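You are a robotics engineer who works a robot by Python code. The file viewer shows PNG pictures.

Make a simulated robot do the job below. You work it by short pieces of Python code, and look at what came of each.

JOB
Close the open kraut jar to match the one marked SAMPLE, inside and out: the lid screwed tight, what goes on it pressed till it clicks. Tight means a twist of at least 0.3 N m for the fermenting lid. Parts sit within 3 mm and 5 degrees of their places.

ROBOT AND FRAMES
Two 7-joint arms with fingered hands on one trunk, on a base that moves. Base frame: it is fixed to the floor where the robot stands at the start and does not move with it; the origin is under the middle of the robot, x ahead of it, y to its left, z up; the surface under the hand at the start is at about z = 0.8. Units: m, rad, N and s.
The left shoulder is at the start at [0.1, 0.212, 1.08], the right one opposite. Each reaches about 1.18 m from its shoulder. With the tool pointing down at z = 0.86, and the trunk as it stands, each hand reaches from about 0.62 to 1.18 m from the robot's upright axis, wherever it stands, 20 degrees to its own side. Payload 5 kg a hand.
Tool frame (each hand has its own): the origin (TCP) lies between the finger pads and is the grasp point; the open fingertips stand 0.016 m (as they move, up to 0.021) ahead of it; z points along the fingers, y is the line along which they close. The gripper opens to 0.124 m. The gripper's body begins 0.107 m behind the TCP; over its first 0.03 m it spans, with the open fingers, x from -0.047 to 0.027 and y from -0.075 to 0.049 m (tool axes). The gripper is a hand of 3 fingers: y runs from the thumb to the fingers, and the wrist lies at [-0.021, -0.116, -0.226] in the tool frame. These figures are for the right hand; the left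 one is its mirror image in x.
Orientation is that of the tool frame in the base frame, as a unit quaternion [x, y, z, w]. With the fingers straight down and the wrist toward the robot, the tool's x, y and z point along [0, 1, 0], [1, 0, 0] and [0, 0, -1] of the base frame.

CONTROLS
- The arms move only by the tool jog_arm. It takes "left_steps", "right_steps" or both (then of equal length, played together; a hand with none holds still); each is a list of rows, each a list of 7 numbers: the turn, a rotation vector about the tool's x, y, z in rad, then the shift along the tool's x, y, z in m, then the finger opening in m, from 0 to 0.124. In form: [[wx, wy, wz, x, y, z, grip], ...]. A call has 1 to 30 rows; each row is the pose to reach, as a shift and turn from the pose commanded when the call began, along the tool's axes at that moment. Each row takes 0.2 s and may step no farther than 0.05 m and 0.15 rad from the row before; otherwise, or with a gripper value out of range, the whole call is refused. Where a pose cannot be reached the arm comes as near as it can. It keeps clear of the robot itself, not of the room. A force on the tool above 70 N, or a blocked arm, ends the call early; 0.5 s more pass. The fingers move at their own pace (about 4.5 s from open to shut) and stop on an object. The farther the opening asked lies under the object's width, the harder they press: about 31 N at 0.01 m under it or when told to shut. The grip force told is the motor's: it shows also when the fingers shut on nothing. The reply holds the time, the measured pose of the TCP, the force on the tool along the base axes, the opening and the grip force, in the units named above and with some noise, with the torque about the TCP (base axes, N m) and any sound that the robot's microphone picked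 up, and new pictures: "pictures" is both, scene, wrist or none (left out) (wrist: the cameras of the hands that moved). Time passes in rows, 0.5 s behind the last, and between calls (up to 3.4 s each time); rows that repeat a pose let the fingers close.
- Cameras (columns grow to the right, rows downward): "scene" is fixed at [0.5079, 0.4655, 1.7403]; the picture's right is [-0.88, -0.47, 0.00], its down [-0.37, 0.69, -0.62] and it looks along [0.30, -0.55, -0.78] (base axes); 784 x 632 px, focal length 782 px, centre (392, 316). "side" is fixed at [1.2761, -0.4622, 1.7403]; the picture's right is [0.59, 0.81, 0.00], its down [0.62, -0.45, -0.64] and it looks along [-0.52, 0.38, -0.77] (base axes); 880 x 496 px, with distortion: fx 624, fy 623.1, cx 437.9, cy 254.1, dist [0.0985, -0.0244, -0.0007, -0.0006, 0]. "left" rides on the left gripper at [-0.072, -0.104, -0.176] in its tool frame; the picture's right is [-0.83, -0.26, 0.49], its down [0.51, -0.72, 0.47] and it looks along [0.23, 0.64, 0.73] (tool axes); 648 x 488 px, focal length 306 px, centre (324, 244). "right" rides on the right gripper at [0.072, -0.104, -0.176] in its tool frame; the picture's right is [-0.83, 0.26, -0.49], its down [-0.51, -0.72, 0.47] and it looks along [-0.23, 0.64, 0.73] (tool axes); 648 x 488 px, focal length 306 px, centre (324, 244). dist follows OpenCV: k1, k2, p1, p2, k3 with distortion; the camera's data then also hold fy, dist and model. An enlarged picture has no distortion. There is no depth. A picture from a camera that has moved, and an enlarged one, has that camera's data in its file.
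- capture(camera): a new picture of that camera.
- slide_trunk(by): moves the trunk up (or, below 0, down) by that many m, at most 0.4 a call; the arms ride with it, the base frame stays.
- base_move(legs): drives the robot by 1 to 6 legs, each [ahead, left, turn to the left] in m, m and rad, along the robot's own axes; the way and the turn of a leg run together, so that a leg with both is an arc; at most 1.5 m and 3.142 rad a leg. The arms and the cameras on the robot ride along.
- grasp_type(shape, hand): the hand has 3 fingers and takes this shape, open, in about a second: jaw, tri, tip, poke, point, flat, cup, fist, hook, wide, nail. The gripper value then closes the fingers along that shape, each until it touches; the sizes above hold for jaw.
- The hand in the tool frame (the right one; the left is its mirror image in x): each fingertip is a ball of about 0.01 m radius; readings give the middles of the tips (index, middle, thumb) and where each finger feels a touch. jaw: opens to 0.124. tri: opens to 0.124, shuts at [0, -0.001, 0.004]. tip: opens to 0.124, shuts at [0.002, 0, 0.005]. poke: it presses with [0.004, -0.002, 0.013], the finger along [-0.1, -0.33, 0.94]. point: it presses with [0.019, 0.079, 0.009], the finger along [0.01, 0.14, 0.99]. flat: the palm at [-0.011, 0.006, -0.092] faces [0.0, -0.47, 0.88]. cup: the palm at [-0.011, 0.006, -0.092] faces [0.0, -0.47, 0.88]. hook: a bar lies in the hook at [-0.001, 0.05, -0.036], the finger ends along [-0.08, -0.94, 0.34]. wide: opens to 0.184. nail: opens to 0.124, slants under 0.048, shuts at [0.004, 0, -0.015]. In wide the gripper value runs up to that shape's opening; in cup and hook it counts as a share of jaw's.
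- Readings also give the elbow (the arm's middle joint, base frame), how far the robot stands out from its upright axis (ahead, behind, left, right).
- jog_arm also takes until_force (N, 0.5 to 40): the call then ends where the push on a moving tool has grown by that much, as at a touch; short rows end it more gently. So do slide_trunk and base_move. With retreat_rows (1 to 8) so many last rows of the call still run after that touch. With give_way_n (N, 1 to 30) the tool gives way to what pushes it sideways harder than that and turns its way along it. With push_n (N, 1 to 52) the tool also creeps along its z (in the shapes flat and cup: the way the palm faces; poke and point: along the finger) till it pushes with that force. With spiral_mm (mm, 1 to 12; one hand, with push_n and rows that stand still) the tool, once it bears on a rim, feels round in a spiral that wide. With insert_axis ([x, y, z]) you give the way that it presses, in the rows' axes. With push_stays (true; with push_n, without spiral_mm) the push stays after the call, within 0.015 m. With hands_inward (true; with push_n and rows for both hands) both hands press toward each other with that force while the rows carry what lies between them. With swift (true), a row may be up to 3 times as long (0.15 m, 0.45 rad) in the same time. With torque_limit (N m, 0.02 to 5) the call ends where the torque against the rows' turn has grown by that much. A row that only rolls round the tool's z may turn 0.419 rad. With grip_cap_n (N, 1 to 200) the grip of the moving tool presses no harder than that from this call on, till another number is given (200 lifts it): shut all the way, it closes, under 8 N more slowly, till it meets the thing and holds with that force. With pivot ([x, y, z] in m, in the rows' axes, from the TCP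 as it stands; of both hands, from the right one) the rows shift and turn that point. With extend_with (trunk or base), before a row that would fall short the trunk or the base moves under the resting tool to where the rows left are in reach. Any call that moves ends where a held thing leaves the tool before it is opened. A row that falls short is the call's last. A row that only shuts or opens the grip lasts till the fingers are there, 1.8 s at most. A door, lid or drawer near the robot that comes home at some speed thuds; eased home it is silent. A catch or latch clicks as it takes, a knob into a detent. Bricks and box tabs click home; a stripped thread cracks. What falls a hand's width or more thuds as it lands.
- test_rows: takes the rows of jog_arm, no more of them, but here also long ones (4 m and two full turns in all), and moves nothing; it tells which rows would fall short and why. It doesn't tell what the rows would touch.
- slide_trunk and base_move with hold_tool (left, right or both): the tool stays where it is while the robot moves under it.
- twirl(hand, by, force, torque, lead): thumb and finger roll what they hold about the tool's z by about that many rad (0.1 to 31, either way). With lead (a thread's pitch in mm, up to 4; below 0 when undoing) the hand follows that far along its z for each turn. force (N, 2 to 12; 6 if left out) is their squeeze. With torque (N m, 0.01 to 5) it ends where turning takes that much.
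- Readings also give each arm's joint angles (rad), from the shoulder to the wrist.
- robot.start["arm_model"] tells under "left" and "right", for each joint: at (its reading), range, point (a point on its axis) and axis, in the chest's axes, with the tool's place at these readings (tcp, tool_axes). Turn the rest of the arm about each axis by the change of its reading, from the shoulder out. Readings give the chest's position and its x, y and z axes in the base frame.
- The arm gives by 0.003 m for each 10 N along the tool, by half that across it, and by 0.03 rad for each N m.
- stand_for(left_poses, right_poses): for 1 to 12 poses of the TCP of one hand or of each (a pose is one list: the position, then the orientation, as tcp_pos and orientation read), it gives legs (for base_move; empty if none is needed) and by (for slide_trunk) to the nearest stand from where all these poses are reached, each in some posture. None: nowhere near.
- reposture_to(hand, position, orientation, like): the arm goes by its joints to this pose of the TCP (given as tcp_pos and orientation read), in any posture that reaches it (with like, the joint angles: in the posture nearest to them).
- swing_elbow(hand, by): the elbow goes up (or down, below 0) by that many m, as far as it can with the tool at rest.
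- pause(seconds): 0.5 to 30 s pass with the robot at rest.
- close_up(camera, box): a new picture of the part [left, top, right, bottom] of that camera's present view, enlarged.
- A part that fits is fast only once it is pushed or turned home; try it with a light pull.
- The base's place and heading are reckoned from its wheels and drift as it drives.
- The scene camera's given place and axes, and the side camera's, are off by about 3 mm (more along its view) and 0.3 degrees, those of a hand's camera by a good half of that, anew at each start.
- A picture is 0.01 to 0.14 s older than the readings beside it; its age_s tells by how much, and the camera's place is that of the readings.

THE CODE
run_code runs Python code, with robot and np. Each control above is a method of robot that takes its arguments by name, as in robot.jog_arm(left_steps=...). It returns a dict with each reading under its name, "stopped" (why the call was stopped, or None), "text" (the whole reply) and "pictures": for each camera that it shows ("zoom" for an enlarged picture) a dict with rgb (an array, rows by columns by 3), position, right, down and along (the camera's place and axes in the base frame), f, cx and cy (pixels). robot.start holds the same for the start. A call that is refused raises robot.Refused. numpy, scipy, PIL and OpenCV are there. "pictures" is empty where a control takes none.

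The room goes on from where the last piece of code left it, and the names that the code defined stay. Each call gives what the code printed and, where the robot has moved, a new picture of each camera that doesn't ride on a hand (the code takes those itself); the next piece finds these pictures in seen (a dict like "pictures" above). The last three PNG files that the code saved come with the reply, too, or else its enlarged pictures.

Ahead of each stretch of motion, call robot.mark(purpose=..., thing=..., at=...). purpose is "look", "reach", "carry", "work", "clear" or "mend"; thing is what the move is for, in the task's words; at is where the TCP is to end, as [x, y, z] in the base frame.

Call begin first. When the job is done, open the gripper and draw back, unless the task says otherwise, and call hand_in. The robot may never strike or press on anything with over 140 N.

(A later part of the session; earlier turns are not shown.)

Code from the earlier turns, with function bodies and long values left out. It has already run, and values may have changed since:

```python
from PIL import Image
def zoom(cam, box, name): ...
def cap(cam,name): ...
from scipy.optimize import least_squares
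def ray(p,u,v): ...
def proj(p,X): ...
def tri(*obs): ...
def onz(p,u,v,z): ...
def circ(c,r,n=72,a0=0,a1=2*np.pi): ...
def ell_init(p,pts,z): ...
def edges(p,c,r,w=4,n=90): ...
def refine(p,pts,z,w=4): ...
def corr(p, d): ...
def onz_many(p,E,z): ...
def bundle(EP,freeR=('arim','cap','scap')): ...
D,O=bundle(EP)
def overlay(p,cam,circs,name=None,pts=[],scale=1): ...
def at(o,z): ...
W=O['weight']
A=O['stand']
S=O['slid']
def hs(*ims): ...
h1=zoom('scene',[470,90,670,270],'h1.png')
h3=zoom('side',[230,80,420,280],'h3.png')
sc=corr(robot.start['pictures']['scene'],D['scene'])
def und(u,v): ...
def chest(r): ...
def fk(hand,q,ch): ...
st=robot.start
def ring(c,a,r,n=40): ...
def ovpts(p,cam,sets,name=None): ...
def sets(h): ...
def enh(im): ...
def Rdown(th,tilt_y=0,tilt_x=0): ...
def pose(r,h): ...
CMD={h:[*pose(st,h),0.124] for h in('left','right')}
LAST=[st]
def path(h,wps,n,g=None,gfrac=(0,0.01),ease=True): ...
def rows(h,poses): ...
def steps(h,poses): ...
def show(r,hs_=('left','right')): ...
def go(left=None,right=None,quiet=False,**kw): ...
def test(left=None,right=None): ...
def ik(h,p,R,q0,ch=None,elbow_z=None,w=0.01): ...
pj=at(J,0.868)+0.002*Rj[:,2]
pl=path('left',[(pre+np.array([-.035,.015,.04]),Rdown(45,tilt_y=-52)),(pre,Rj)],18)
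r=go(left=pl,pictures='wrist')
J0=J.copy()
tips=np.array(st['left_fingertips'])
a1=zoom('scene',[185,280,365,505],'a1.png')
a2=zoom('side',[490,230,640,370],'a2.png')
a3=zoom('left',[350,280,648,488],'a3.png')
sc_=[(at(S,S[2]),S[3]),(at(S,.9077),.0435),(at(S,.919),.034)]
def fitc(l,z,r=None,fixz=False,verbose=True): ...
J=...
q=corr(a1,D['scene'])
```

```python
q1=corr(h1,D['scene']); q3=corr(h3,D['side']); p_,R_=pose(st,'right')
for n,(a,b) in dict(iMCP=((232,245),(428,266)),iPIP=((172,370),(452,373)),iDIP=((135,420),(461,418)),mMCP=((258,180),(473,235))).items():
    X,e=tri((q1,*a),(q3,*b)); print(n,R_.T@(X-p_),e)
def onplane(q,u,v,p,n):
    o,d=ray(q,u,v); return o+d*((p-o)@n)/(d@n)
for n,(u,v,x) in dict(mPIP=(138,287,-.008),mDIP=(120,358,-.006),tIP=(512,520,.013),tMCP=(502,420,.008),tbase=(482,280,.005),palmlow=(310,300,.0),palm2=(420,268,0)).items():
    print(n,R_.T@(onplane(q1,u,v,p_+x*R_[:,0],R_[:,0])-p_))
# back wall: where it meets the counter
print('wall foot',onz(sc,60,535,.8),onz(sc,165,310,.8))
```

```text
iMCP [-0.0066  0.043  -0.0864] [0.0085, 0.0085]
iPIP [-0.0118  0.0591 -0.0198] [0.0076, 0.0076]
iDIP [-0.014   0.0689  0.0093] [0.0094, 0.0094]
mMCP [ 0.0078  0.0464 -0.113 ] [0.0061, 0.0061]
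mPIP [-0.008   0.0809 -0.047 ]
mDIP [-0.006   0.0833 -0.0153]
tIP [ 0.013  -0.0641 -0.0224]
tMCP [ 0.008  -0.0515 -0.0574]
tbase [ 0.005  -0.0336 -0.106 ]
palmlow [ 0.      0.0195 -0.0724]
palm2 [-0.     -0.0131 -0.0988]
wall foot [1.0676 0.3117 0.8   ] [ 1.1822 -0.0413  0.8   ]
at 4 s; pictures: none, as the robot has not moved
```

```python
for n,(a,b) in dict(iMCP=((238,245),(473,235)),iPIP=((172,362),(497,326)),iDIP=((135,413),(507,372)),mMCP=((262,180),(428,266)),mPIP=((140,272),(470,367)),mDIP=((122,345),(478,413))).items():
    X,e=tri((q1,*a),(q3,*b)); print(n,R_.T@(X-p_),e)
def hand_spheres(h,g):
    s=1 if h=='right' else -1; d=(0.124-g)/2
    ch=[[(.013,.036,-.092,.014),(.013,.062-.45*d,-.042,.015),(.011,.070-.8*d,-.014,.013),(.009,.071-d,.004,.0105)],
        [(-.022,.038,-.092,.014),(-.02,.078-.45*d,-.048,.015),(-.018,.081-.8*d,-.014,.013),(-.016,.072-d,.005,.0105)],
        [(0,-.034,-.106,.022),(0,-.051+.35*d,-.058,.017),(0,-.064+.7*d,-.022,.014),(0,-.072+d,.002,.0115)],
        [(.008,.02,-.092,.02),(-.005,-.045,-.135,.026),(-.021,-.07,-.165,.034)],
        [(-.018,.02,-.092,.02),(-.02,-.045,-.135,.026),(-.021,-.083,-.182,.036),(-.021,-.116,-.226,.053)],
        [(.01,-.085,-.17,.01),(.075,-.112,-.186,.02)]]
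    out=[]
    for c in ch:
        c=np.array(c,float)
        for i in range(len(c)-1): out+= [c[i]+(c[i+1]-c[i])*t for t in(0,.33,.66)]
        out.append(c[-1])
    out=np.array(out); out[:,0]*=s; return out
def body(h,p,R,g,elbow=None):
    s=hand_spheres(h,g); s[:,:3]=s[:,:3]@R.T+p
    if elbow is not None:
        w=p+R@np.array([-.021 if h=='right' else .021,-.116,-.226]); d=elbow-w; d/=np.linalg.norm(d)
        s=np.r_[s,[[*(w+d*a),b] for a,b in[(.07,.04),(.15,.07),(.19,.078),(.22,.075),(.31,.05),(.38,.055),(.443,.075)]]]
    return s
U_=np.array([.9484,.3173,0]); V_=np.array([-.3173,.9484,0])
def dbox(s,lo,hi):
    X=np.c_[s[:,:3]@U_,s[:,:3]@V_,s[:,2]]; q=np.maximum(np.array(lo)-X,X-np.array(hi))
    return (np.linalg.norm(np.maximum(q,0),axis=1)+np.minimum(q.max(1),0)-s[:,3]).min()
def dcyl(s,c,r,z0,z1):
    q=np.c_[np.linalg.norm(s[:,:2]-c[:2],axis=1)-r,np.maximum(z0-s[:,2],s[:,2]-z1)]
    return (np.linalg.norm(np.maximum(q,0),axis=1)+np.minimum(q.max(1),0)-s[:,3]).min()
def uv(x,y): return np.array([x,y,0])@U_,np.array([x,y,0])@V_
print(uv(.49,.292),uv(.778,-.579),uv(.77,.39),uv(.765,.40),uv(1.0676,.3117),uv(1.182,-.041),uv(1.014,.462),uv(.977,.129),uv(1.102,-.01),uv(.849,-.134),uv(.927,-.367))
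def clear(s,jar=None):
    jar=J if jar is None else jar
    return dict(table=dbox(s,(.555,-2,.7),(1.2,.125,.8)),panel=dbox(s,(.85,.122,.7),(1.2,.15,1.235)),wall=dbox(s,(1.107,-2,0),(1.3,.5,2)),
      bar=dbox(s,(.725,.045,.8),(1.05,.08,.816)),tray=dbox(s,(.964,-.362,.8),(1.055,-.185,.822)),
      sample=min(dcyl(s,S,.047,.8,.968),dcyl(s,S,.0185,.9,1.037)),jar=dcyl(s,jar,.047,.8,.968),
      post=min(dcyl(s,np.array([.897,-.0975]),.04,.8,1.02),dcyl(s,np.array([.986,-.364]),.04,.8,1.02)),airlock=dcyl(s,A,.016,.8,.884),crank=dcyl(s,np.array([.7,.165]),.075,.8,.82))
def fmt(d,lim=0.06): return {k:round(float(v),3) for k,v in d.items() if v<lim}
def dss(a,b): return (np.linalg.norm(a[:,None,:3]-b[None,:,:3],axis=2)-a[:,None,3]-b[None,:,3]).min()
JT=np.array([.886,.1565])
for th in(25,32,40):
  for tl,z in((-63,.862),(-68,.865),(-58,.855)):
    Rj=Rdown(th,tl); pj=at(J,z)+.002*Rj[:,2]
    q,e,el=ik('left',pj,Rj,np.array(LAST[0]['left_joint angles']),elbow_z=.88)
    sl=body('left',pj+at(JT-J[:2],0),Rj,.094)
    dr=min(dss(sl,body('right',at(JT,.964),Rdown(t),.112)) for t in range(-60,46,15))
    print(th,tl,z,q.round(2),fmt(clear(body('left',pj,Rj,.124,el))),'to right hand',round(dr,3))
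```

```text
iMCP [ 0.0164  0.0409 -0.0995] [0.0009, 0.0009]
iPIP [ 0.0154  0.0565 -0.0428] [0.0014, 0.0014]
iDIP [ 0.0135  0.0665 -0.0141] [0.0025, 0.0025]
mMCP [-0.0154  0.0467 -0.0999] [0.0003, 0.0003]
mPIP [-0.0146  0.0812 -0.0496] [0.0021, 0.0021]
mDIP [-0.0157  0.0841 -0.0147] [0.0026, 0.0026]
(np.float64(0.5573676000000001), np.float64(0.12145579999999999)) (np.float64(0.5541385000000001), np.float64(-0.795983)) (np.float64(0.8540150000000001), np.float64(0.12555499999999997)) (np.float64(0.852446), np.float64(0.1366255)) (np.float64(1.1114142500000002), np.float64(-0.043133200000000066)) (np.float64(1.1079995), np.float64(-0.413933)) (np.float64(1.1082702), np.float64(0.1164186)) (np.float64(0.9675185000000001), np.float64(-0.1876585)) (np.float64(1.0419638), np.float64(-0.35914860000000004)) (np.float64(0.7626734), np.float64(-0.39647330000000003)) (np.float64(0.7627177), np.float64(-0.6421999))
25 -63 0.862 [ 1.51  0.82 -0.92  1.81  0.58 -0.66  1.88] {'table': 0.034, 'tray': 0.017, 'sample': 0.029, 'jar': 0.004} to right hand 0.022
25 -68 0.865 [ 1.5   0.84 -0.94  1.81  0.52 -0.57  1.99] {'table': 0.037, 'bar': 0.058, 'tray': 0.019, 'sample': 0.028, 'jar': 0.005, 'crank': 0.055} to right hand 0.029
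25 -58 0.855 [ 1.52  0.81 -0.92  1.81  0.62 -0.76  1.79] {'table': 0.027, 'tray': 0.013, 'sample': 0.029, 'jar': 0.004} to right hand 0.02
32 -63 0.862 [ 1.52  0.81 -0.96  1.86  0.39 -0.78  2.09] {'table': 0.034, 'tray': 0.023, 'sample': 0.02, 'jar': 0.004} to right hand 0.022
32 -68 0.865 [ 1.51  0.83 -0.98  1.86  0.3  -0.69  2.22] {'table': 0.037, 'bar': 0.058, 'tray': 0.024, 'sample': 0.02, 'jar': 0.005, 'crank': 0.053} to right hand 0.029
32 -58 0.855 [ 1.53  0.8  -0.95  1.85  0.44 -0.86  2.  ] {'table': 0.027, 'tray': 0.02, 'sample': 0.02, 'jar': 0.004} to right hand 0.019
40 -63 0.862 [ 1.54  0.79 -1.    1.9   0.23 -0.94  2.27] {'table': 0.034, 'tray': 0.031, 'sample': 0.01, 'jar': 0.004, 'crank': 0.059} to right hand 0.022
40 -68 0.865 [ 1.53  0.81 -1.02  1.9   0.14 -0.86  2.4 ] {'table': 0.031, 'bar': 0.058, 'tray': 0.031, 'sample': 0.01, 'jar': 0.005, 'crank': 0.051} to right hand 0.027
40 -58 0.855 [ 1.55  0.77 -0.99  1.89  0.3  -1.01  2.17] {'table': 0.027, 'tray': 0.029, 'sample': 0.01, 'jar': 0.004} to right hand 0.02
at 4 s; pictures: none, as the robot has not moved
```

```python
Rj=Rdown(33,-66); pj=at(J,.863); pre=pj-0.055*Rj[:,2]
robot.mark(purpose='reach',thing='kraut jar',at=pj.tolist())
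r=robot.swing_elbow(hand='left',by=0.14); LAST[0]=r; show(r,['left'])
pl=path('left',[(pj-0.085*Rj[:,2],Rdown(36,-66)),(pre,Rj)],8)
print(steps('left',pl),[fmt(clear(body('left',p,R,g)),.03) for p,R,g in pl])
if r['left_elbow'][2]>0.87 and not r['stopped']:
    r=go(left=pl,pictures='wrist')
    overlay(r['pictures']['left'],'left',[(at(J,.9077),.0435),(at(J,.9635),.0415)],'l1.png',scale=1.5)
```

```text
t 5.7 stopped: None
   left_tcp_pos [0.8307, 0.245, 0.9066]
   left_orientation [0.278, 0.805, -0.171, 0.495]
   left_wrist_force [-0.6, -0.2, 0.5]
   left_torque [0.03, 0.01, -0.02]
   left_gripper_width 0.1237
   left_grasp_force 0.0
   left_shape jaw
   left_fingertips [[-0.0088, 0.0717, 0.0045], [0.0157, 0.0718, 0.0051], [0.0006, -0.0719, 0.0016]]
   left_joint angles [1.449, 1.049, -0.874, 2.136, 0.241, -1.103, 2.407]
   left_elbow [0.3048, 0.6092, 0.9138]
   robot x, y, heading [0.0008, -0.0019, -0.0]
   chest position [0.0844, -0.0001, 1.0929]
(np.float64(0.0194), 0.074) [{}, {}, {}, {}, {}, {}, {'jar': 0.029}, {'jar': 0.025}]
t 7.7 stopped: None
   left_tcp_pos [0.875, 0.1574, 0.8846]
   left_orientation [0.4, 0.739, -0.261, 0.476]
   left_wrist_force [0.1, 0.1, -0.9]
   left_torque [0.0, -0.02, 0.02]
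   left_gripper_width 0.1237
   left_grasp_force 0.1
   left_shape jaw
   left_fingertips [[-0.0088, 0.0717, 0.0045], [0.0157, 0.0718, 0.0051], [0.0006, -0.0719, 0.0016]]
   left_joint angles [1.525, 0.948, -0.97, 1.948, 0.387, -0.728, 2.199]
   left_elbow [0.3482, 0.5824, 0.9035]
   left joints allow a turn about the tool's z of [6.283, -1.92]
   robot x, y, heading [0.0008, -0.0019, -0.0]
   chest position [0.0844, -0.0002, 1.0926]
at 8 s; pictures: scene, side, l1.png
```

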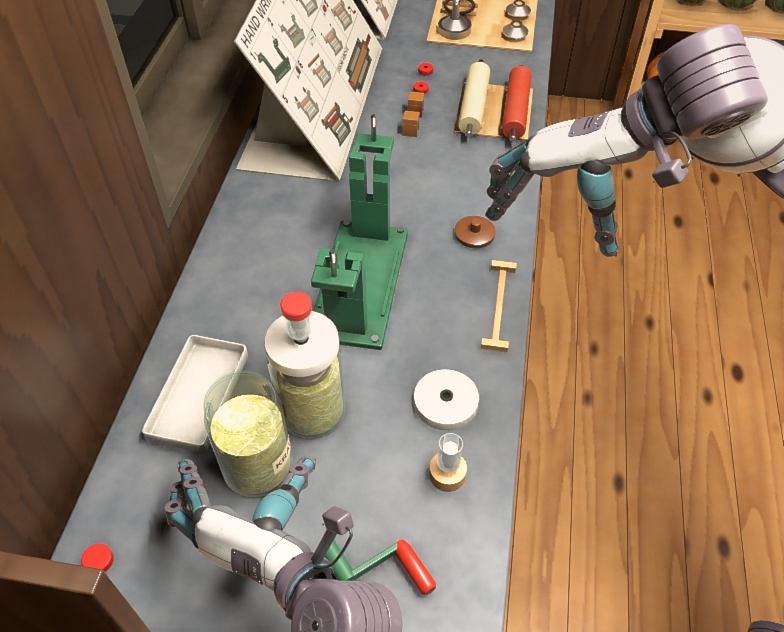

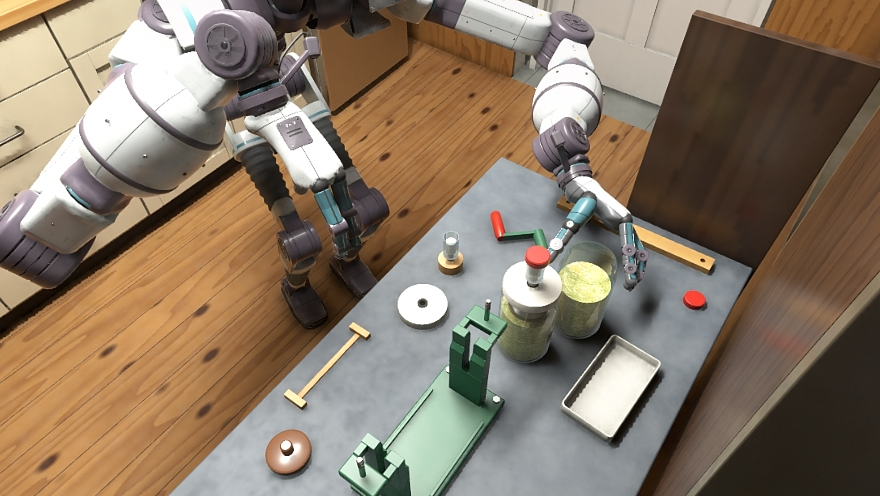

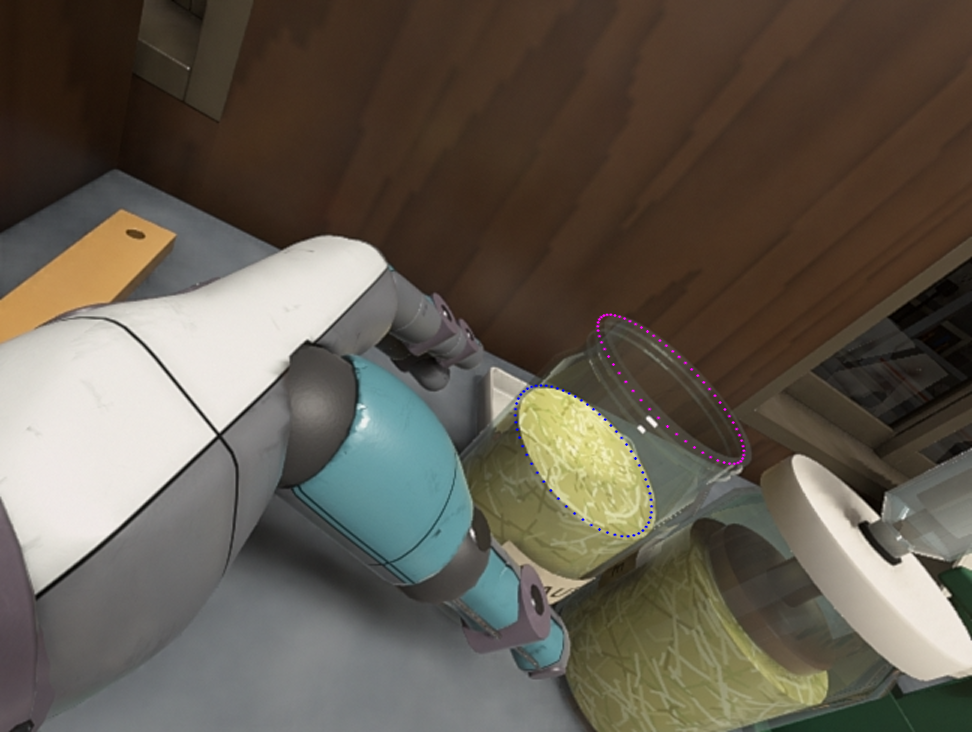

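```python
def hold(h,g,n): return [(CMD[h][0],CMD[h][1],g)]*n
pl=path('left',[(pj,Rj)],6,g=0.114,gfrac=(0.5,1))+[(pj,Rj,0.083)]*2
r=go(left=pl,pictures='wrist')
overlay(r['pictures']['left'],'left',[(at(J,.9077),.0435),(at(J,.9635),.0415)],'l1.png',scale=1.5)
s1=zoom('left',[380,280,648,488],'s1.png')
```

```text
t 11.0 stopped: None
   left_tcp_pos [0.9021, 0.1139, 0.8637]
   left_orientation [0.398, 0.738, -0.259, 0.478]
   left_wrist_force [-0.8, -0.8, -0.7]
   left_mean force [-0.99, -1.46, 0.12]
   left_torque [0.02, -0.05, 0.02]
   left_gripper_width 0.0883
   left_grasp_force 18.4
   left_shape jaw
   left_fingertips [[-0.008, 0.0515, 0.0048], [0.0149, 0.053, 0.005], [0.0005, -0.0547, 0.0049]]
   left_touch [[-0.0079, 0.0452, 0.0046], [0.0161, 0.0462, 0.0044], [-0.0006, -0.0483, 0.001]]
   left_joint angles [1.529, 0.829, -0.988, 1.868, 0.318, -0.75, 2.203]
   left_elbow [0.3824, 0.541, 0.8779]
   left joints allow a turn about the tool's z of [6.283, -1.92]
   robot x, y, heading [0.0008, -0.0019, -0.0]
   chest position [0.0844, -0.0004, 1.0929]
at 11 s; pictures: scene, side, l1.png, s1.png
```

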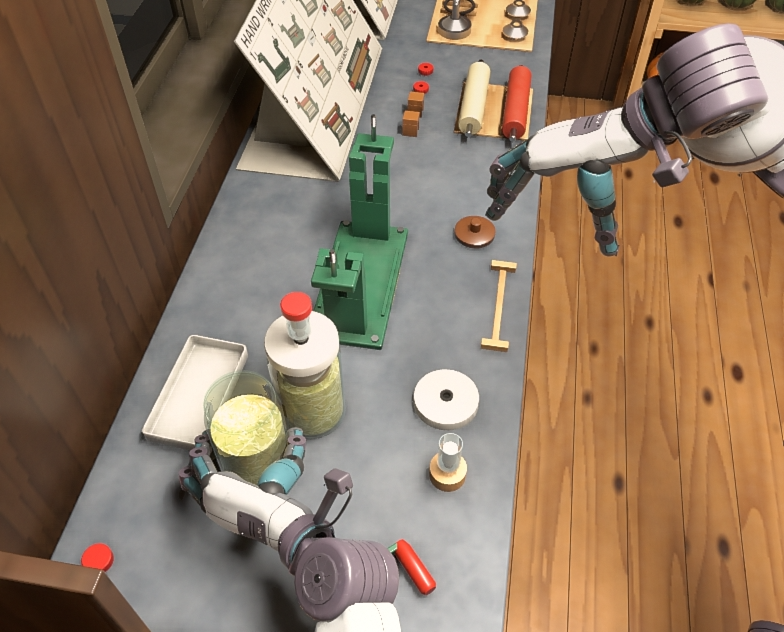

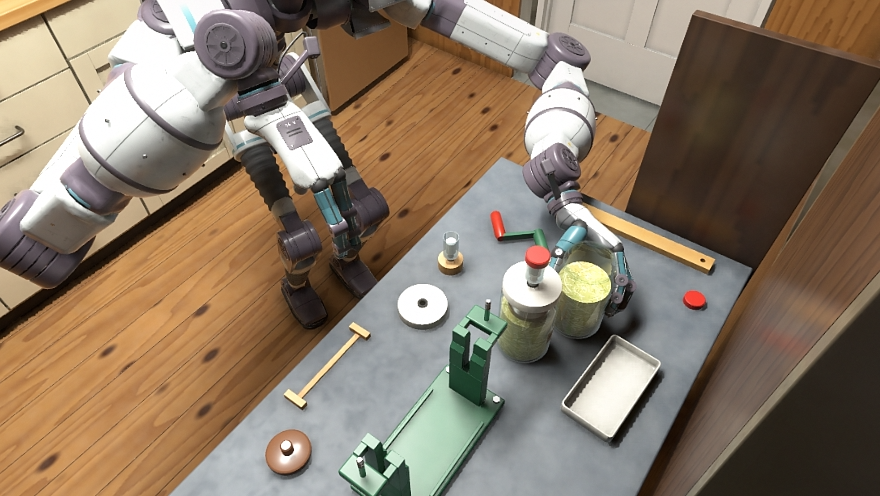

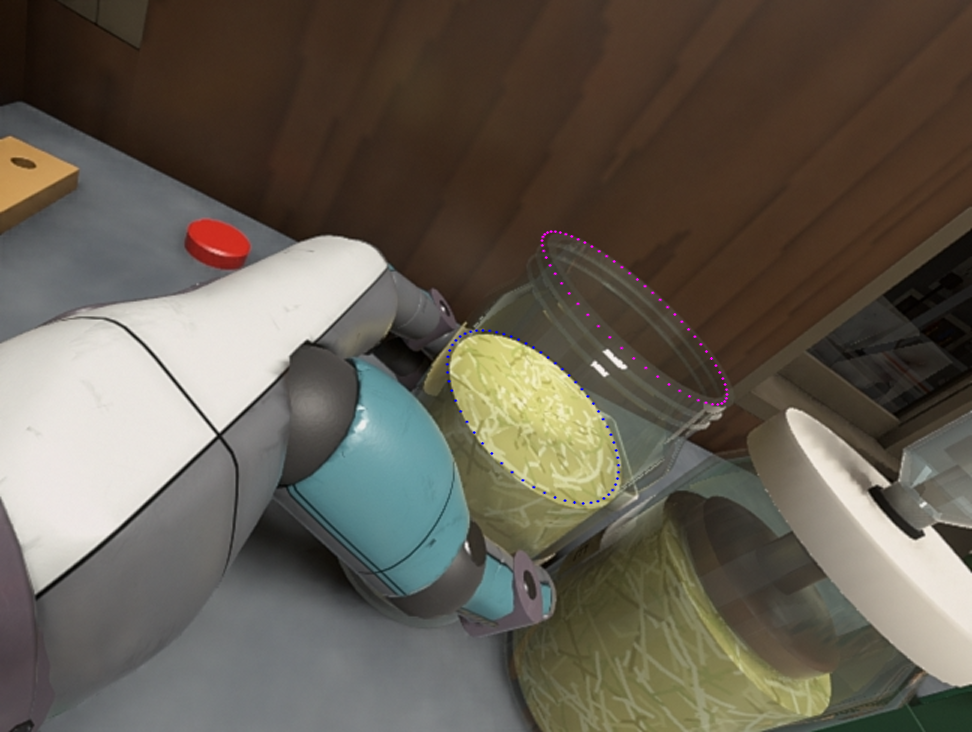

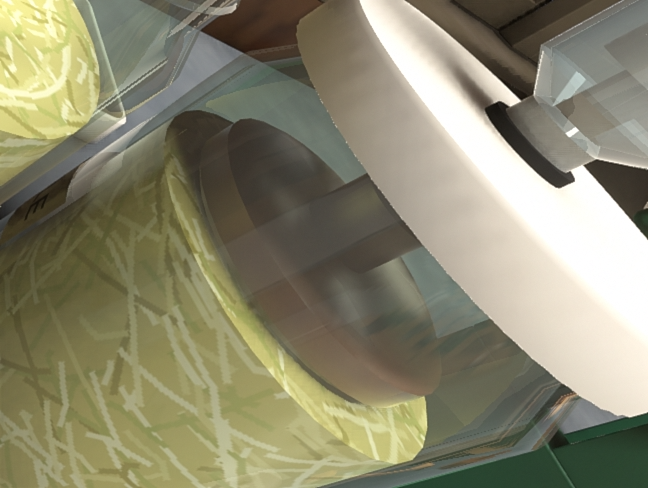

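```python
JT=np.array([.8865,.1555]); print(np.linalg.norm(JT-J[:2]),np.linalg.norm(JT-J0[:2]))
J1=J.copy(); pt=at(JT,.863)
robot.mark(purpose='mend',thing='kraut jar',at=pt.tolist())
pl=path('left',[(pj+(pt-pj)*.06+[0,0,.007],Rj),(pt-(pt-pj)*.06+[0,0,.007],Rj),(pt-[0,0,.0003],Rj)],10,g=0.079)
r=go(left=pl,pictures='wrist')
def autoc(views,c,r,fixz=False,fixr=False,w=6,verbose=True):
    Es=[]
    for cam,p in views:
        q=corr(p,D[cam]); cc,rr,E=refine(q,proj(q,circ(c,r,8)),c[2],w=w); Es.append((q,E))
        if verbose: print(cam,cc,round(rr,4),len(E))
    def f(x):
        return np.concatenate([np.linalg.norm(onz_many(q,E,c[2] if fixz else x[2])[:,:2]-x[:2],axis=1)-(r if fixr else x[3]) for q,E in Es]+[[1e-6*(x[2]-c[2]),1e-6*(x[3]-r)]])
    s=least_squares(f,np.r_[c,r],x_scale=.001); print('joint',s.x,'rms',np.sqrt(np.mean(s.fun**2)).round(5)); return s.x
def zoom_at(cam,X,half,name=None):
    if cam in('left','right'): p=robot.capture(camera=cam)['pictures'][cam]
    else: p=robot.start['pictures'][cam]
    q=corr(p,D[cam]); u=proj(q,X)[0]; H,Wd=p['rgb'].shape[:2]
    if cam=='side':
        n=(u-[p['cx'],p['cy']])/p['f']; r2=n@n; u=n*(1+.0985*r2-.0244*r2*r2)*p['f']+[p['cx'],p['cy']]
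    hv=half*p['f']/((X-q['position'])@q['along']); hu=hv*Wd/H
    box=[int(max(0,u[0]-hu)),int(max(0,u[1]-hv)),int(min(Wd,u[0]+hu)),int(min(H,u[1]+hv))]
    z=robot.close_up(camera=cam,box=box)['pictures']['zoom']
    if name: Image.fromarray(z['rgb']).save(name)
    return z
V=[(c,zoom_at(c,at(JT,.92),.075)) for c in('scene','side','left')]
J=autoc(V[:2],at(JT,.9077),.0435,w=9)
jc=[(at(J,.9077),.0435),(at(J,.9635),.0415)]
Image.fromarray(hs(*[overlay(p,c,jc) for c,p in V])).save('o1.png')
```

```text
0.044360168815986846 0.04319012964139479
t 13.6 stopped: None
   left_tcp_pos [0.8882, 0.156, 0.8661]
   left_orientation [0.402, 0.737, -0.258, 0.477]
   left_wrist_force [2.7, -1.1, -5.6]
   left_torque [0.12, -0.15, -0.06]
   left_gripper_width 0.0859
   left_grasp_force 23.7
   left_shape jaw
   left_fingertips [[-0.008, 0.0515, 0.0048], [0.0161, 0.0535, 0.005], [0.0005, -0.0547, 0.0049]]
   left_touch [[-0.0069, 0.0452, 0.0042], [0.0158, 0.0458, 0.0041], [0.0, -0.0473, 0.0008]]
   left_joint angles [1.504, 0.922, -0.97, 1.902, 0.36, -0.695, 2.192]
   left_elbow [0.3523, 0.5779, 0.8924]
   left joints allow a turn about the tool's z of [6.283, -1.92]
   robot x, y, heading [0.0008, -0.0019, -0.0]
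   chest position [0.0857, 0.0006, 1.0917]
scene [0.8873 0.1572 0.9077] 0.0434 88
side [0.8874 0.1572 0.9077] 0.0435 88
joint [0.8874 0.1572 0.9077 0.0435] rms 8e-05
at 14 s; pictures: scene, side
```

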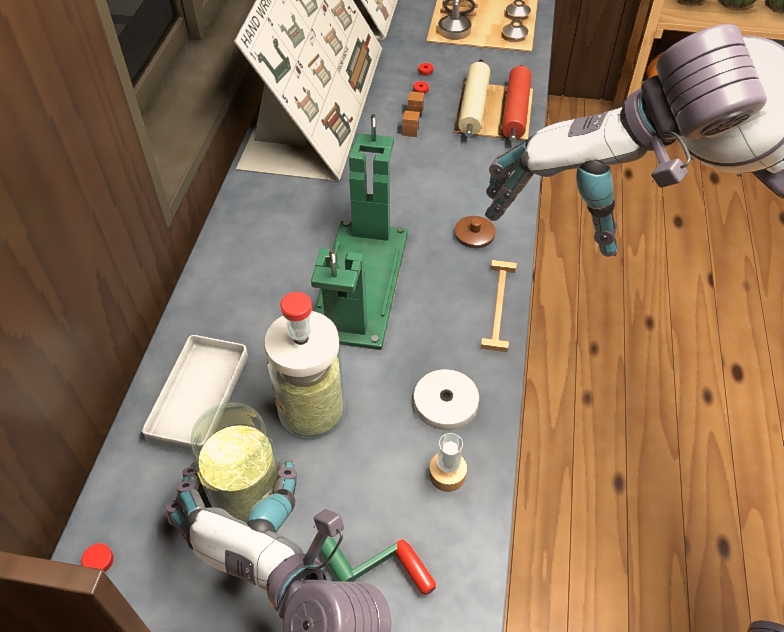

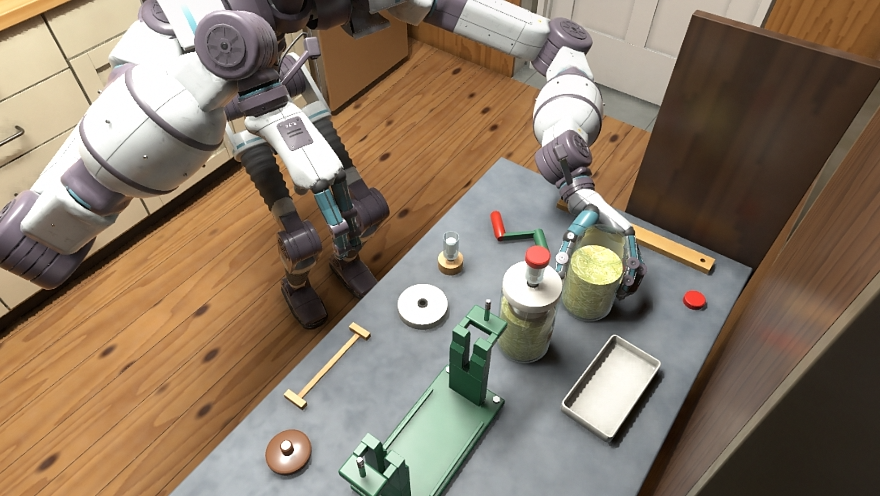

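```python
rr=robot.capture(camera='left'); print(rr['text'])
jc=[(at(J,.9077),.0435),(at(J,.9635),.0415),(at(J,.802),.046)]
Image.fromarray(hs(*[overlay(p,c,jc)[:,p['rgb'].shape[1]//2-300:p['rgb'].shape[1]//2+300] for c,p in V])).save('o1.png')
```

```text
taken
at 14 s; pictures: o1.png
```

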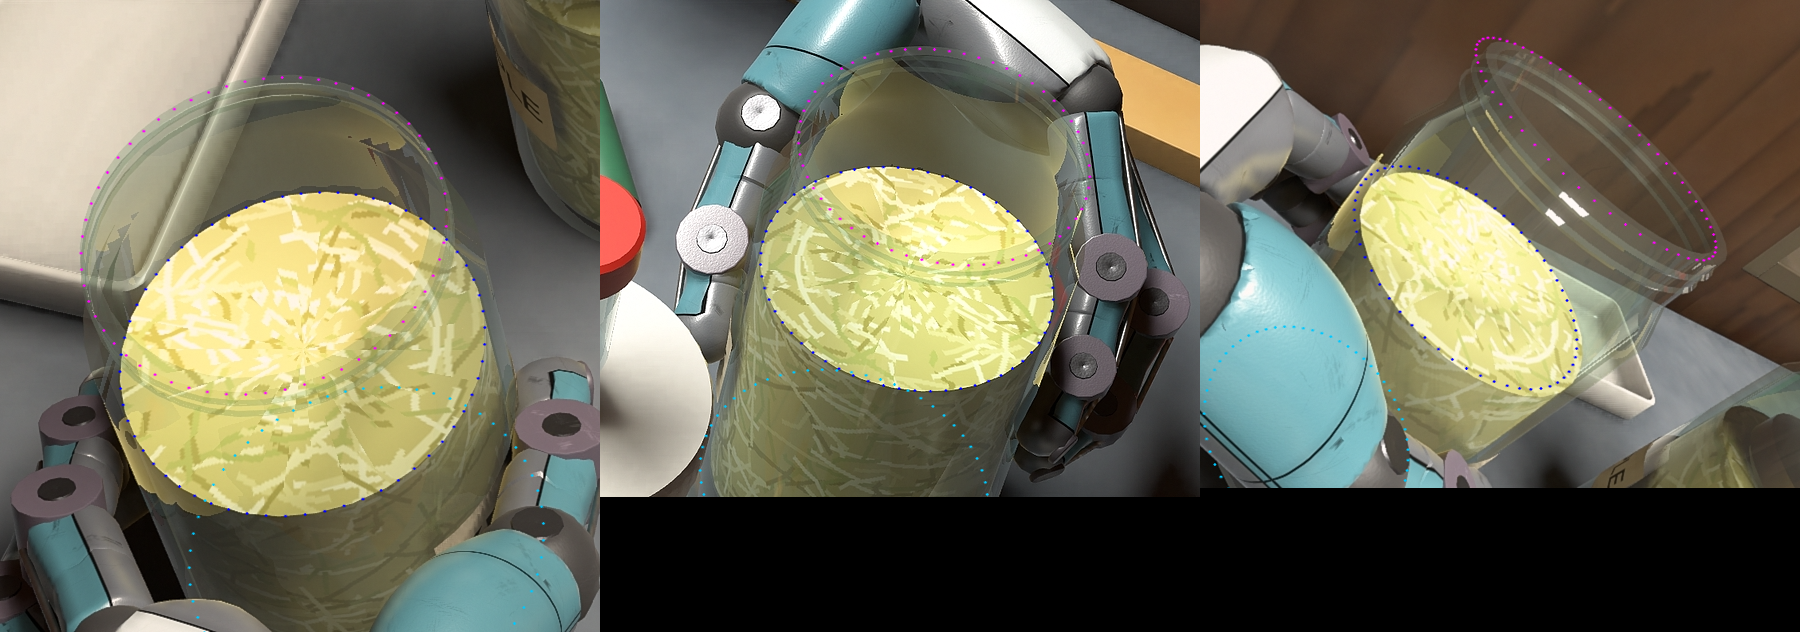

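```python
robot.mark(purpose='reach',thing='weight for inside the jar',at=[float(W[0]),float(W[1]),0.831])
r=robot.grasp_type(shape='tip',hand='right'); LAST[0]=r; show(r)
Rw=Rdown(0)
pr=path('right',[(at(W,0.93)+[-.015,.018,0],Rw),(at(W,0.868)-.002*Rw[:,0],Rw)],16,g=0.036)
print(steps('right',pr))
r=go(right=pr,pictures='wrist'); show(r,['left'])
V=[(c,zoom_at(c,at(W,.86),.075)) for c in('scene','side','right')]
def trio(V,circs,name='o1.png',pts=[]):
    ims=[overlay(p,c,circs,pts=pts) for c,p in V]
    Image.fromarray(hs(*[i[:,max(0,i.shape[1]//2-320):i.shape[1]//2+320] for i in ims])).save(name)
def tipsw(r,h):
    p,R=pose(r,h); return [p+R@np.array(t) for t in r[h+'_fingertips']]
trio(V,[(at(W,.8114),.034),(at(W,.832),.007)],pts=tipsw(r,'right'))
```

```text
t 14.5 stopped: None
   left_tcp_pos [0.888, 0.1561, 0.866]
   left_orientation [0.403, 0.736, -0.258, 0.478]
   left_wrist_force [0.7, -1.4, -3.8]
   left_torque [0.09, -0.17, -0.07]
   left_gripper_width 0.0866
   left_grasp_force 23.1
   left_shape jaw
   left_fingertips [[-0.008, 0.0522, 0.0051], [0.0161, 0.0535, 0.005], [-0.0008, -0.0551, 0.0045]]
   left_touch [[-0.0067, 0.0451, 0.0037], [0.0165, 0.0456, 0.0035], [-0.0013, -0.0467, 0.0012]]
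   left_joint angles [1.503, 0.922, -0.97, 1.902, 0.356, -0.693, 2.192]
   left_elbow [0.3517, 0.5766, 0.8922]
   right_tcp_pos [0.6583, -0.2203, 1.0698]
   right_orientation [0.707, 0.707, 0.0, -0.001]
   right_wrist_force [0.2, 0.2, -0.2]
   right_torque [-0.03, 0.0, -0.01]
   right_gripper_width 0.1165
   right_grasp_force 0.1
   right_shape tip
   right_fingertips [[0.0006, 0.0709, 0.0033], [-0.0138, -0.0027, -0.0506], [0.0004, -0.0722, 0.0025]]
   right_joint angles [1.946, 0.887, -0.695, 2.175, -1.969, 1.93, -2.171]
   right_elbow [0.419, -0.5685, 1.0241]
   robot x, y, heading [0.0008, -0.0019, -0.0]
   chest position [0.0855, 0.0005, 1.0918]
(np.float64(0.0336), 0.0)
t 18.3 stopped: None
   right_tcp_pos [0.8279, -0.4205, 0.8693]
   right_orientation [0.707, 0.707, 0.0, -0.001]
   right_wrist_force [0.1, 1.1, -0.4]
   right_torque [-0.02, 0.02, 0.01]
   right_gripper_width 0.0369
   right_grasp_force 0.0
   right_shape tip
   right_fingertips [[0.0008, 0.0274, 0.0052], [-0.013, -0.0047, -0.0568], [-0.0005, -0.0283, 0.0027]]
   right_joint angles [1.705, 1.098, -0.874, 1.728, -2.08, 1.278, -2.611]
   right_elbow [0.3241, -0.6261, 0.982]
   right joints allow a turn about the tool's z of [5.76, -0.175]
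   robot x, y, heading [0.0008, -0.0019, -0.0]
   chest position [0.0844, 0.0003, 1.0916]
t 18.3 stopped: None
   left_tcp_pos [0.888, 0.1563, 0.866]
   left_orientation [0.401, 0.738, -0.259, 0.477]
   left_wrist_force [1.5, -1.4, -3.7]
   left_torque [0.03, -0.07, -0.06]
   left_gripper_width 0.0865
   left_grasp_force 23.6
   left_shape jaw
   left_fingertips [[-0.0081, 0.0506, 0.0048], [0.0161, 0.0535, 0.005], [-0.0001, -0.0549, 0.0038]]
   left_touch [[-0.0084, 0.0455, 0.0035], [0.0162, 0.0454, 0.0044], [-0.0006, -0.0489, 0.0013]]
   left_joint angles [1.503, 0.922, -0.97, 1.901, 0.36, -0.695, 2.192]
   left_elbow [0.3512, 0.5731, 0.8929]
   robot x, y, heading [0.0008, -0.0019, -0.0]
   chest position [0.0844, 0.0003, 1.0916]
at 18 s; pictures: scene, side, o1.png
```

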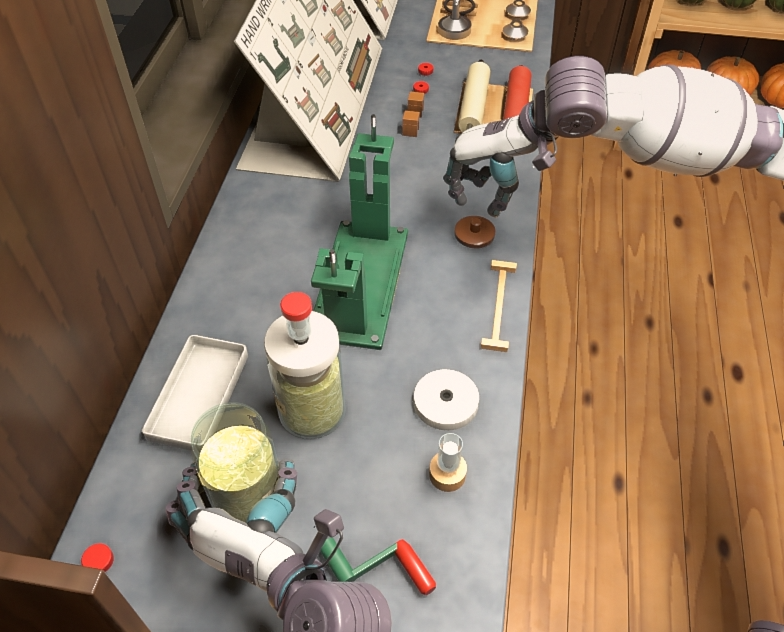

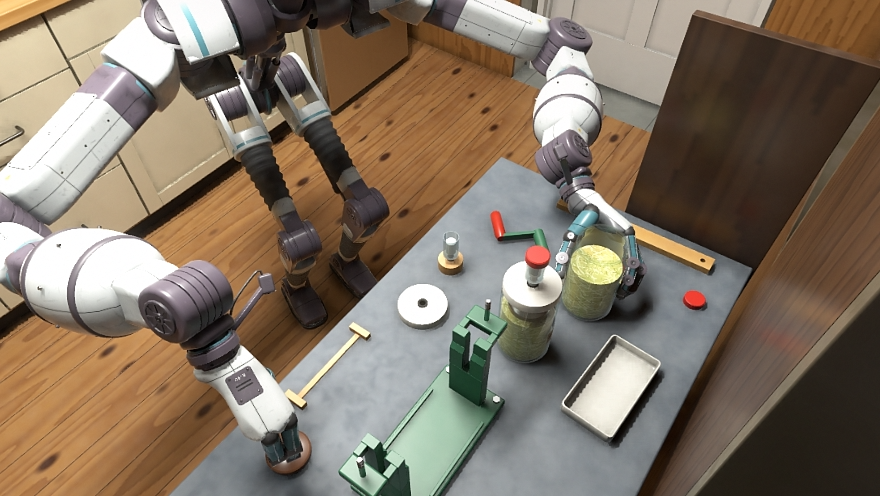

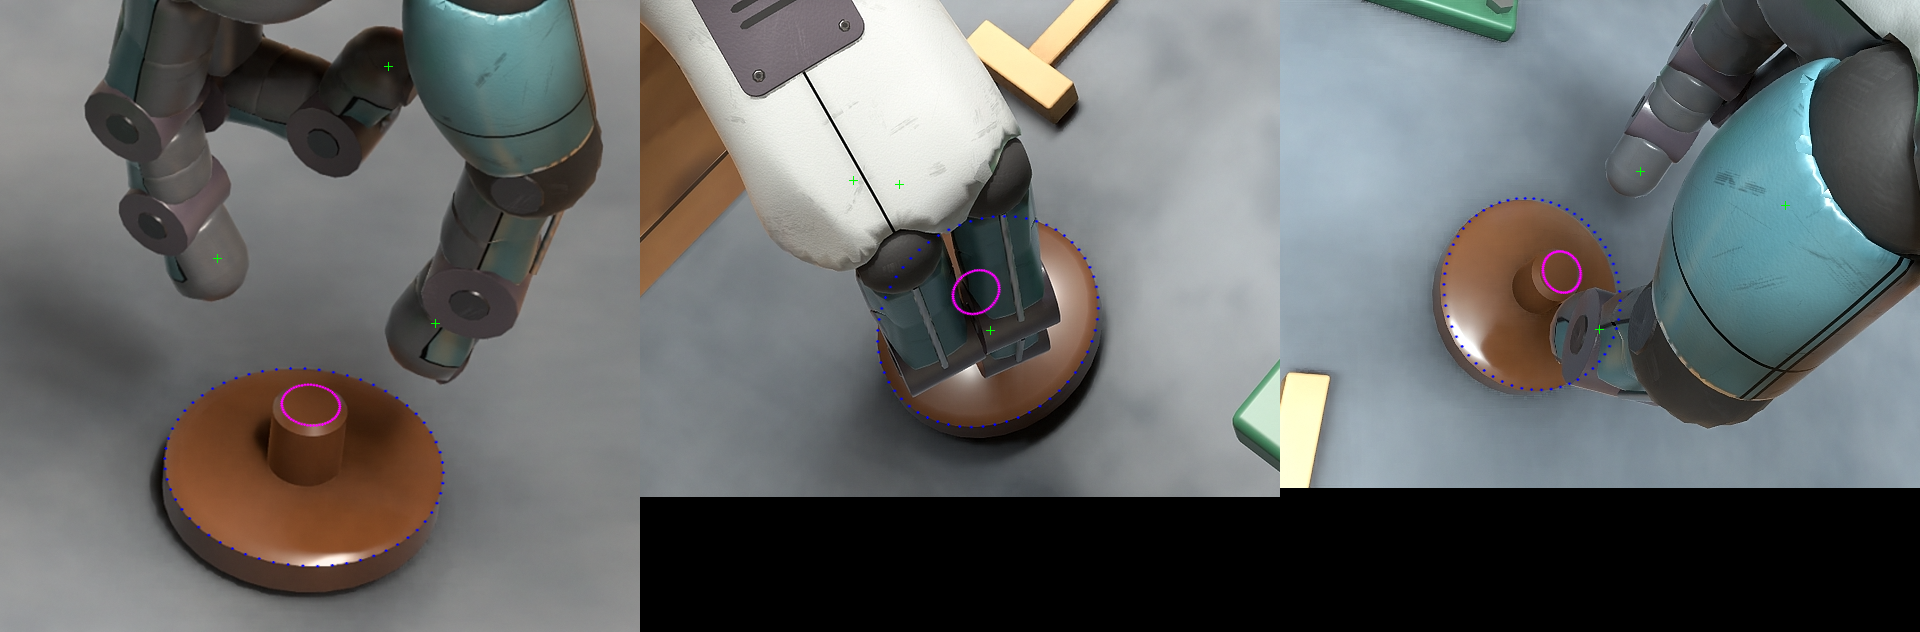

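```python
p_,R_=pose(LAST[0],'right'); q1=corr(V[0][1],D['scene'])
for n,(u,v,x) in dict(iPIP=(122,128,.02),iDIP=(152,225,.015),itip=(213,268,.001),tIP=(468,305,.013),tMCP=(517,192,.013),ttip=(428,338,0),mDIP=(323,143,-.003)).items():
    print(n,R_.T@(onplane(q1,u+72,v,p_+x*R_[:,0],R_[:,0])-p_))
Wn=autoc([V[0],V[2]],at(W,.8114),.034)
```

```text
iPIP [ 0.02    0.0464 -0.0429]
iDIP [ 0.015   0.0391 -0.0121]
itip [0.001  0.0283 0.0083]
tIP [ 0.013  -0.0399 -0.0197]
tMCP [ 0.013  -0.0476 -0.0575]
ttip [ 0.     -0.0271  0.0073]
mDIP [-0.003   0.0054 -0.0374]
scene [ 0.8264 -0.416   0.8114] 0.0339 89
right [ 0.8253 -0.4149  0.8114] 0.0337 76
joint [ 0.8254 -0.4148  0.8125  0.0337] rms 0.00049
at 18 s; pictures: none, as the robot has not moved
```

```python
def sync(h,r=None):
    p,R=pose(r or LAST[0],h); CMD[h]=[p,R,CMD[h][2]]
sync('right')
pw=np.array([.8264,-.4160,.8322])
pr=path('right',[(pw,Rw)],6,g=0.028,gfrac=(.4,1))
pl=path('left',[(CMD['left'][0]+[0,0,-.0017],CMD['left'][1])],6)
r=go(left=pl,right=pr,pictures='wrist')
V=[(c,zoom_at(c,at(W,.83),.05)) for c in('scene','right')]
trio(V,[(at(W,.8114),.034),(at(W,.832),.007)],pts=tipsw(r,'right'))
print(tipsw(r,'right'))
```

```text
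t 20.0 stopped: None
   left_tcp_pos [0.8876, 0.1557, 0.8646]
   left_orientation [0.402, 0.737, -0.258, 0.478]
   left_wrist_force [4.2, -0.9, -0.7]
   left_torque [0.1, -0.13, -0.04]
   left_gripper_width 0.0866
   left_grasp_force 24.1
   left_shape jaw
   left_fingertips [[-0.0081, 0.0506, 0.0048], [0.0161, 0.0535, 0.005], [-0.0008, -0.055, 0.0034]]
   left_touch [[-0.008, 0.0447, 0.0042], [0.0155, 0.0456, 0.0044], [-0.0005, -0.0475, 0.0014]]
   left_joint angles [1.499, 0.922, -0.97, 1.902, 0.356, -0.693, 2.192]
   left_elbow [0.351, 0.5762, 0.8955]
   right_tcp_pos [0.8266, -0.4142, 0.8311]
   right_orientation [0.707, 0.707, 0.0, -0.001]
   right_wrist_force [-0.2, 0.2, 0.3]
   right_torque [0.0, 0.0, 0.02]
   right_gripper_width 0.0285
   right_grasp_force 0.0
   right_shape tip
   right_fingertips [[0.0022, 0.0219, 0.0043], [-0.0131, -0.0052, -0.0571], [0.0, -0.0235, 0.003]]
   right_joint angles [1.653, 1.098, -0.888, 1.737, -2.115, 1.223, -2.587]
   right_elbow [0.3196, -0.6253, 0.9739]
   left joints allow a turn about the tool's z of [6.283, -1.92]
   right joints allow a turn about the tool's z of [5.76, -0.349]
   robot x, y, heading [0.0008, -0.0019, -0.0]
   chest position [0.0843, 0.0002, 1.0916]
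[array([ 0.8485, -0.412 ,  0.8268]), array([ 0.8215, -0.4274,  0.8882]), array([ 0.8031, -0.4142,  0.8281])]
at 20 s; pictures: scene, side, o1.png
```

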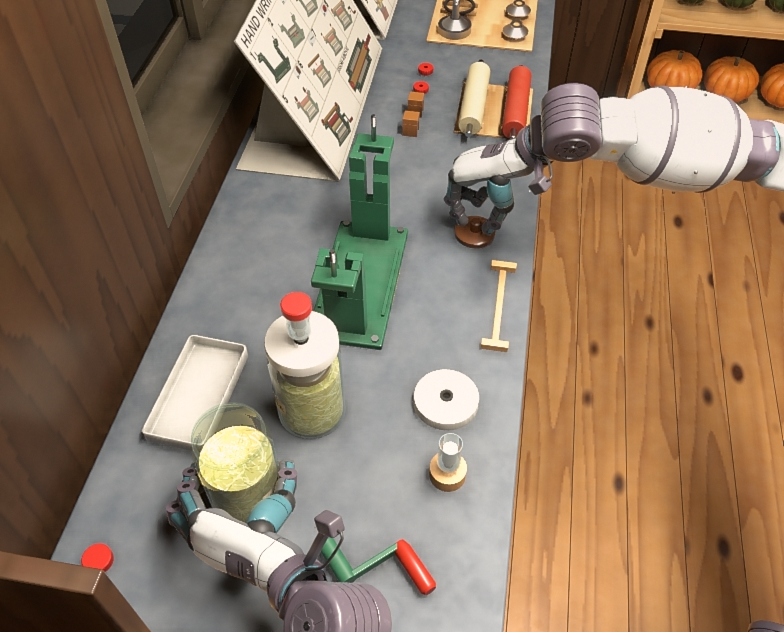

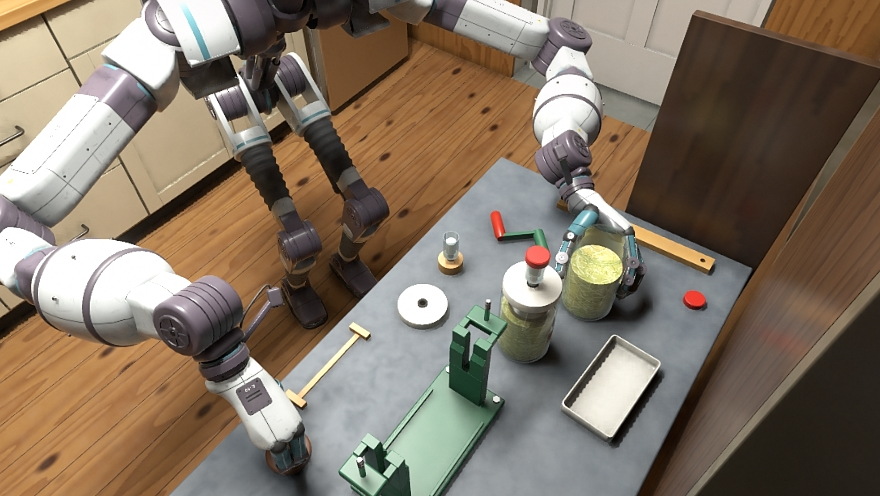

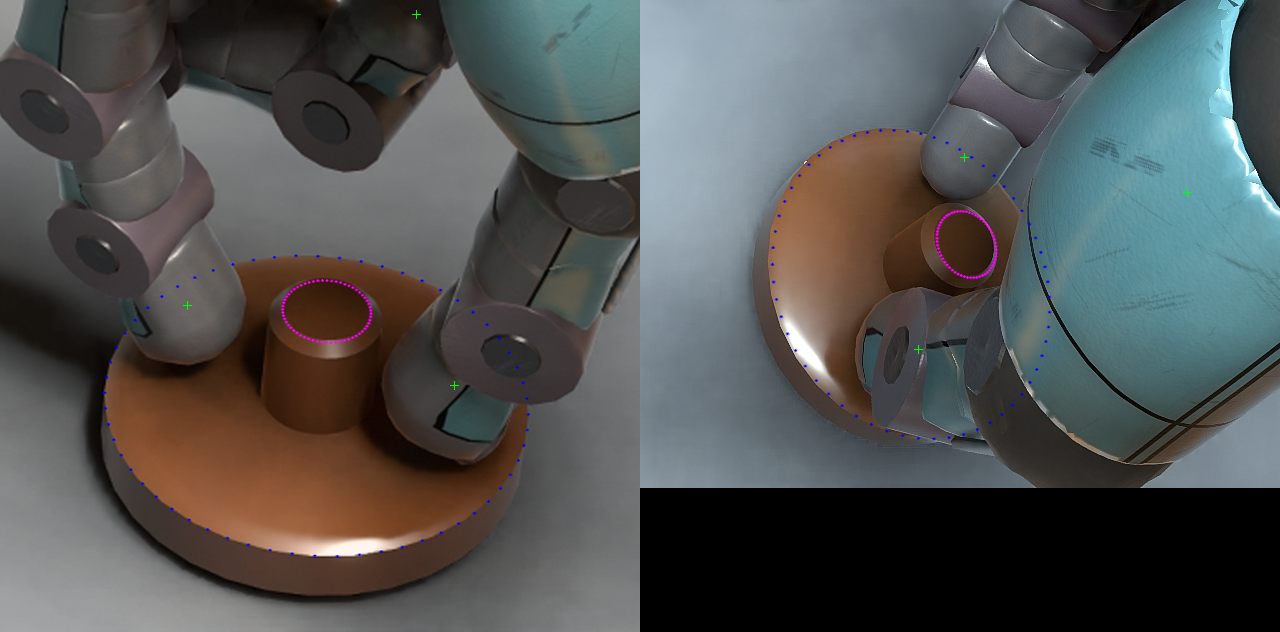

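```python
Wn=autoc([V[1]],at(W,.8114),.034,fixr=True)
pw2=CMD['right'][0]+[0.0002,-.0021,.0012]
pr=[(pw2,Rw,.024),(pw2,Rw,.021),(pw2,Rw,.008),(pw2,Rw,.008)]
r=go(right=pr,grip_cap_n=10,pictures='wrist')
V=[(c,zoom_at(c,at(W,.83),.05)) for c in('scene','right')]
trio(V,[(at(W,.8114),.034),(at(W,.832),.007)],pts=tipsw(r,'right'))
print(tipsw(r,'right'))
```

```text
right [ 0.8263 -0.4152  0.8114] 0.034 50
joint [ 0.8262 -0.4151  0.8116  0.034 ] rms 7e-05
t 22.4 stopped: None
   right_tcp_pos [0.8265, -0.4178, 0.8328]
   right_orientation [0.707, 0.707, 0.001, 0.0]
   right_wrist_force [-0.7, -0.9, 0.1]
   right_mean force [-0.12, 0.16, 0.17]
   right_torque [0.01, -0.05, -0.02]
   right_gripper_width 0.0124
   right_grasp_force 10.3
   right_shape tip
   right_fingertips [[0.0026, 0.0164, 0.0048], [-0.0131, -0.0043, -0.0668], [-0.0001, -0.0162, 0.0024]]
   right_touch [[0.0013, 0.0092, 0.0045], None, [0.0008, -0.0072, 0.0033]]
   right_joint angles [1.655, 1.1, -0.887, 1.733, -2.112, 1.222, -2.592]
   right_elbow [0.315, -0.6236, 0.9727]
   right joints allow a turn about the tool's z of [5.76, -0.349]
   robot x, y, heading [0.0008, -0.0019, -0.0]
   chest position [0.0843, 0.0001, 1.0916]
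[array([ 0.8429, -0.4152,  0.828 ]), array([ 0.8221, -0.431 ,  0.8996]), array([ 0.8103, -0.4179,  0.8304])]
at 22 s; pictures: scene, side, o1.png
```

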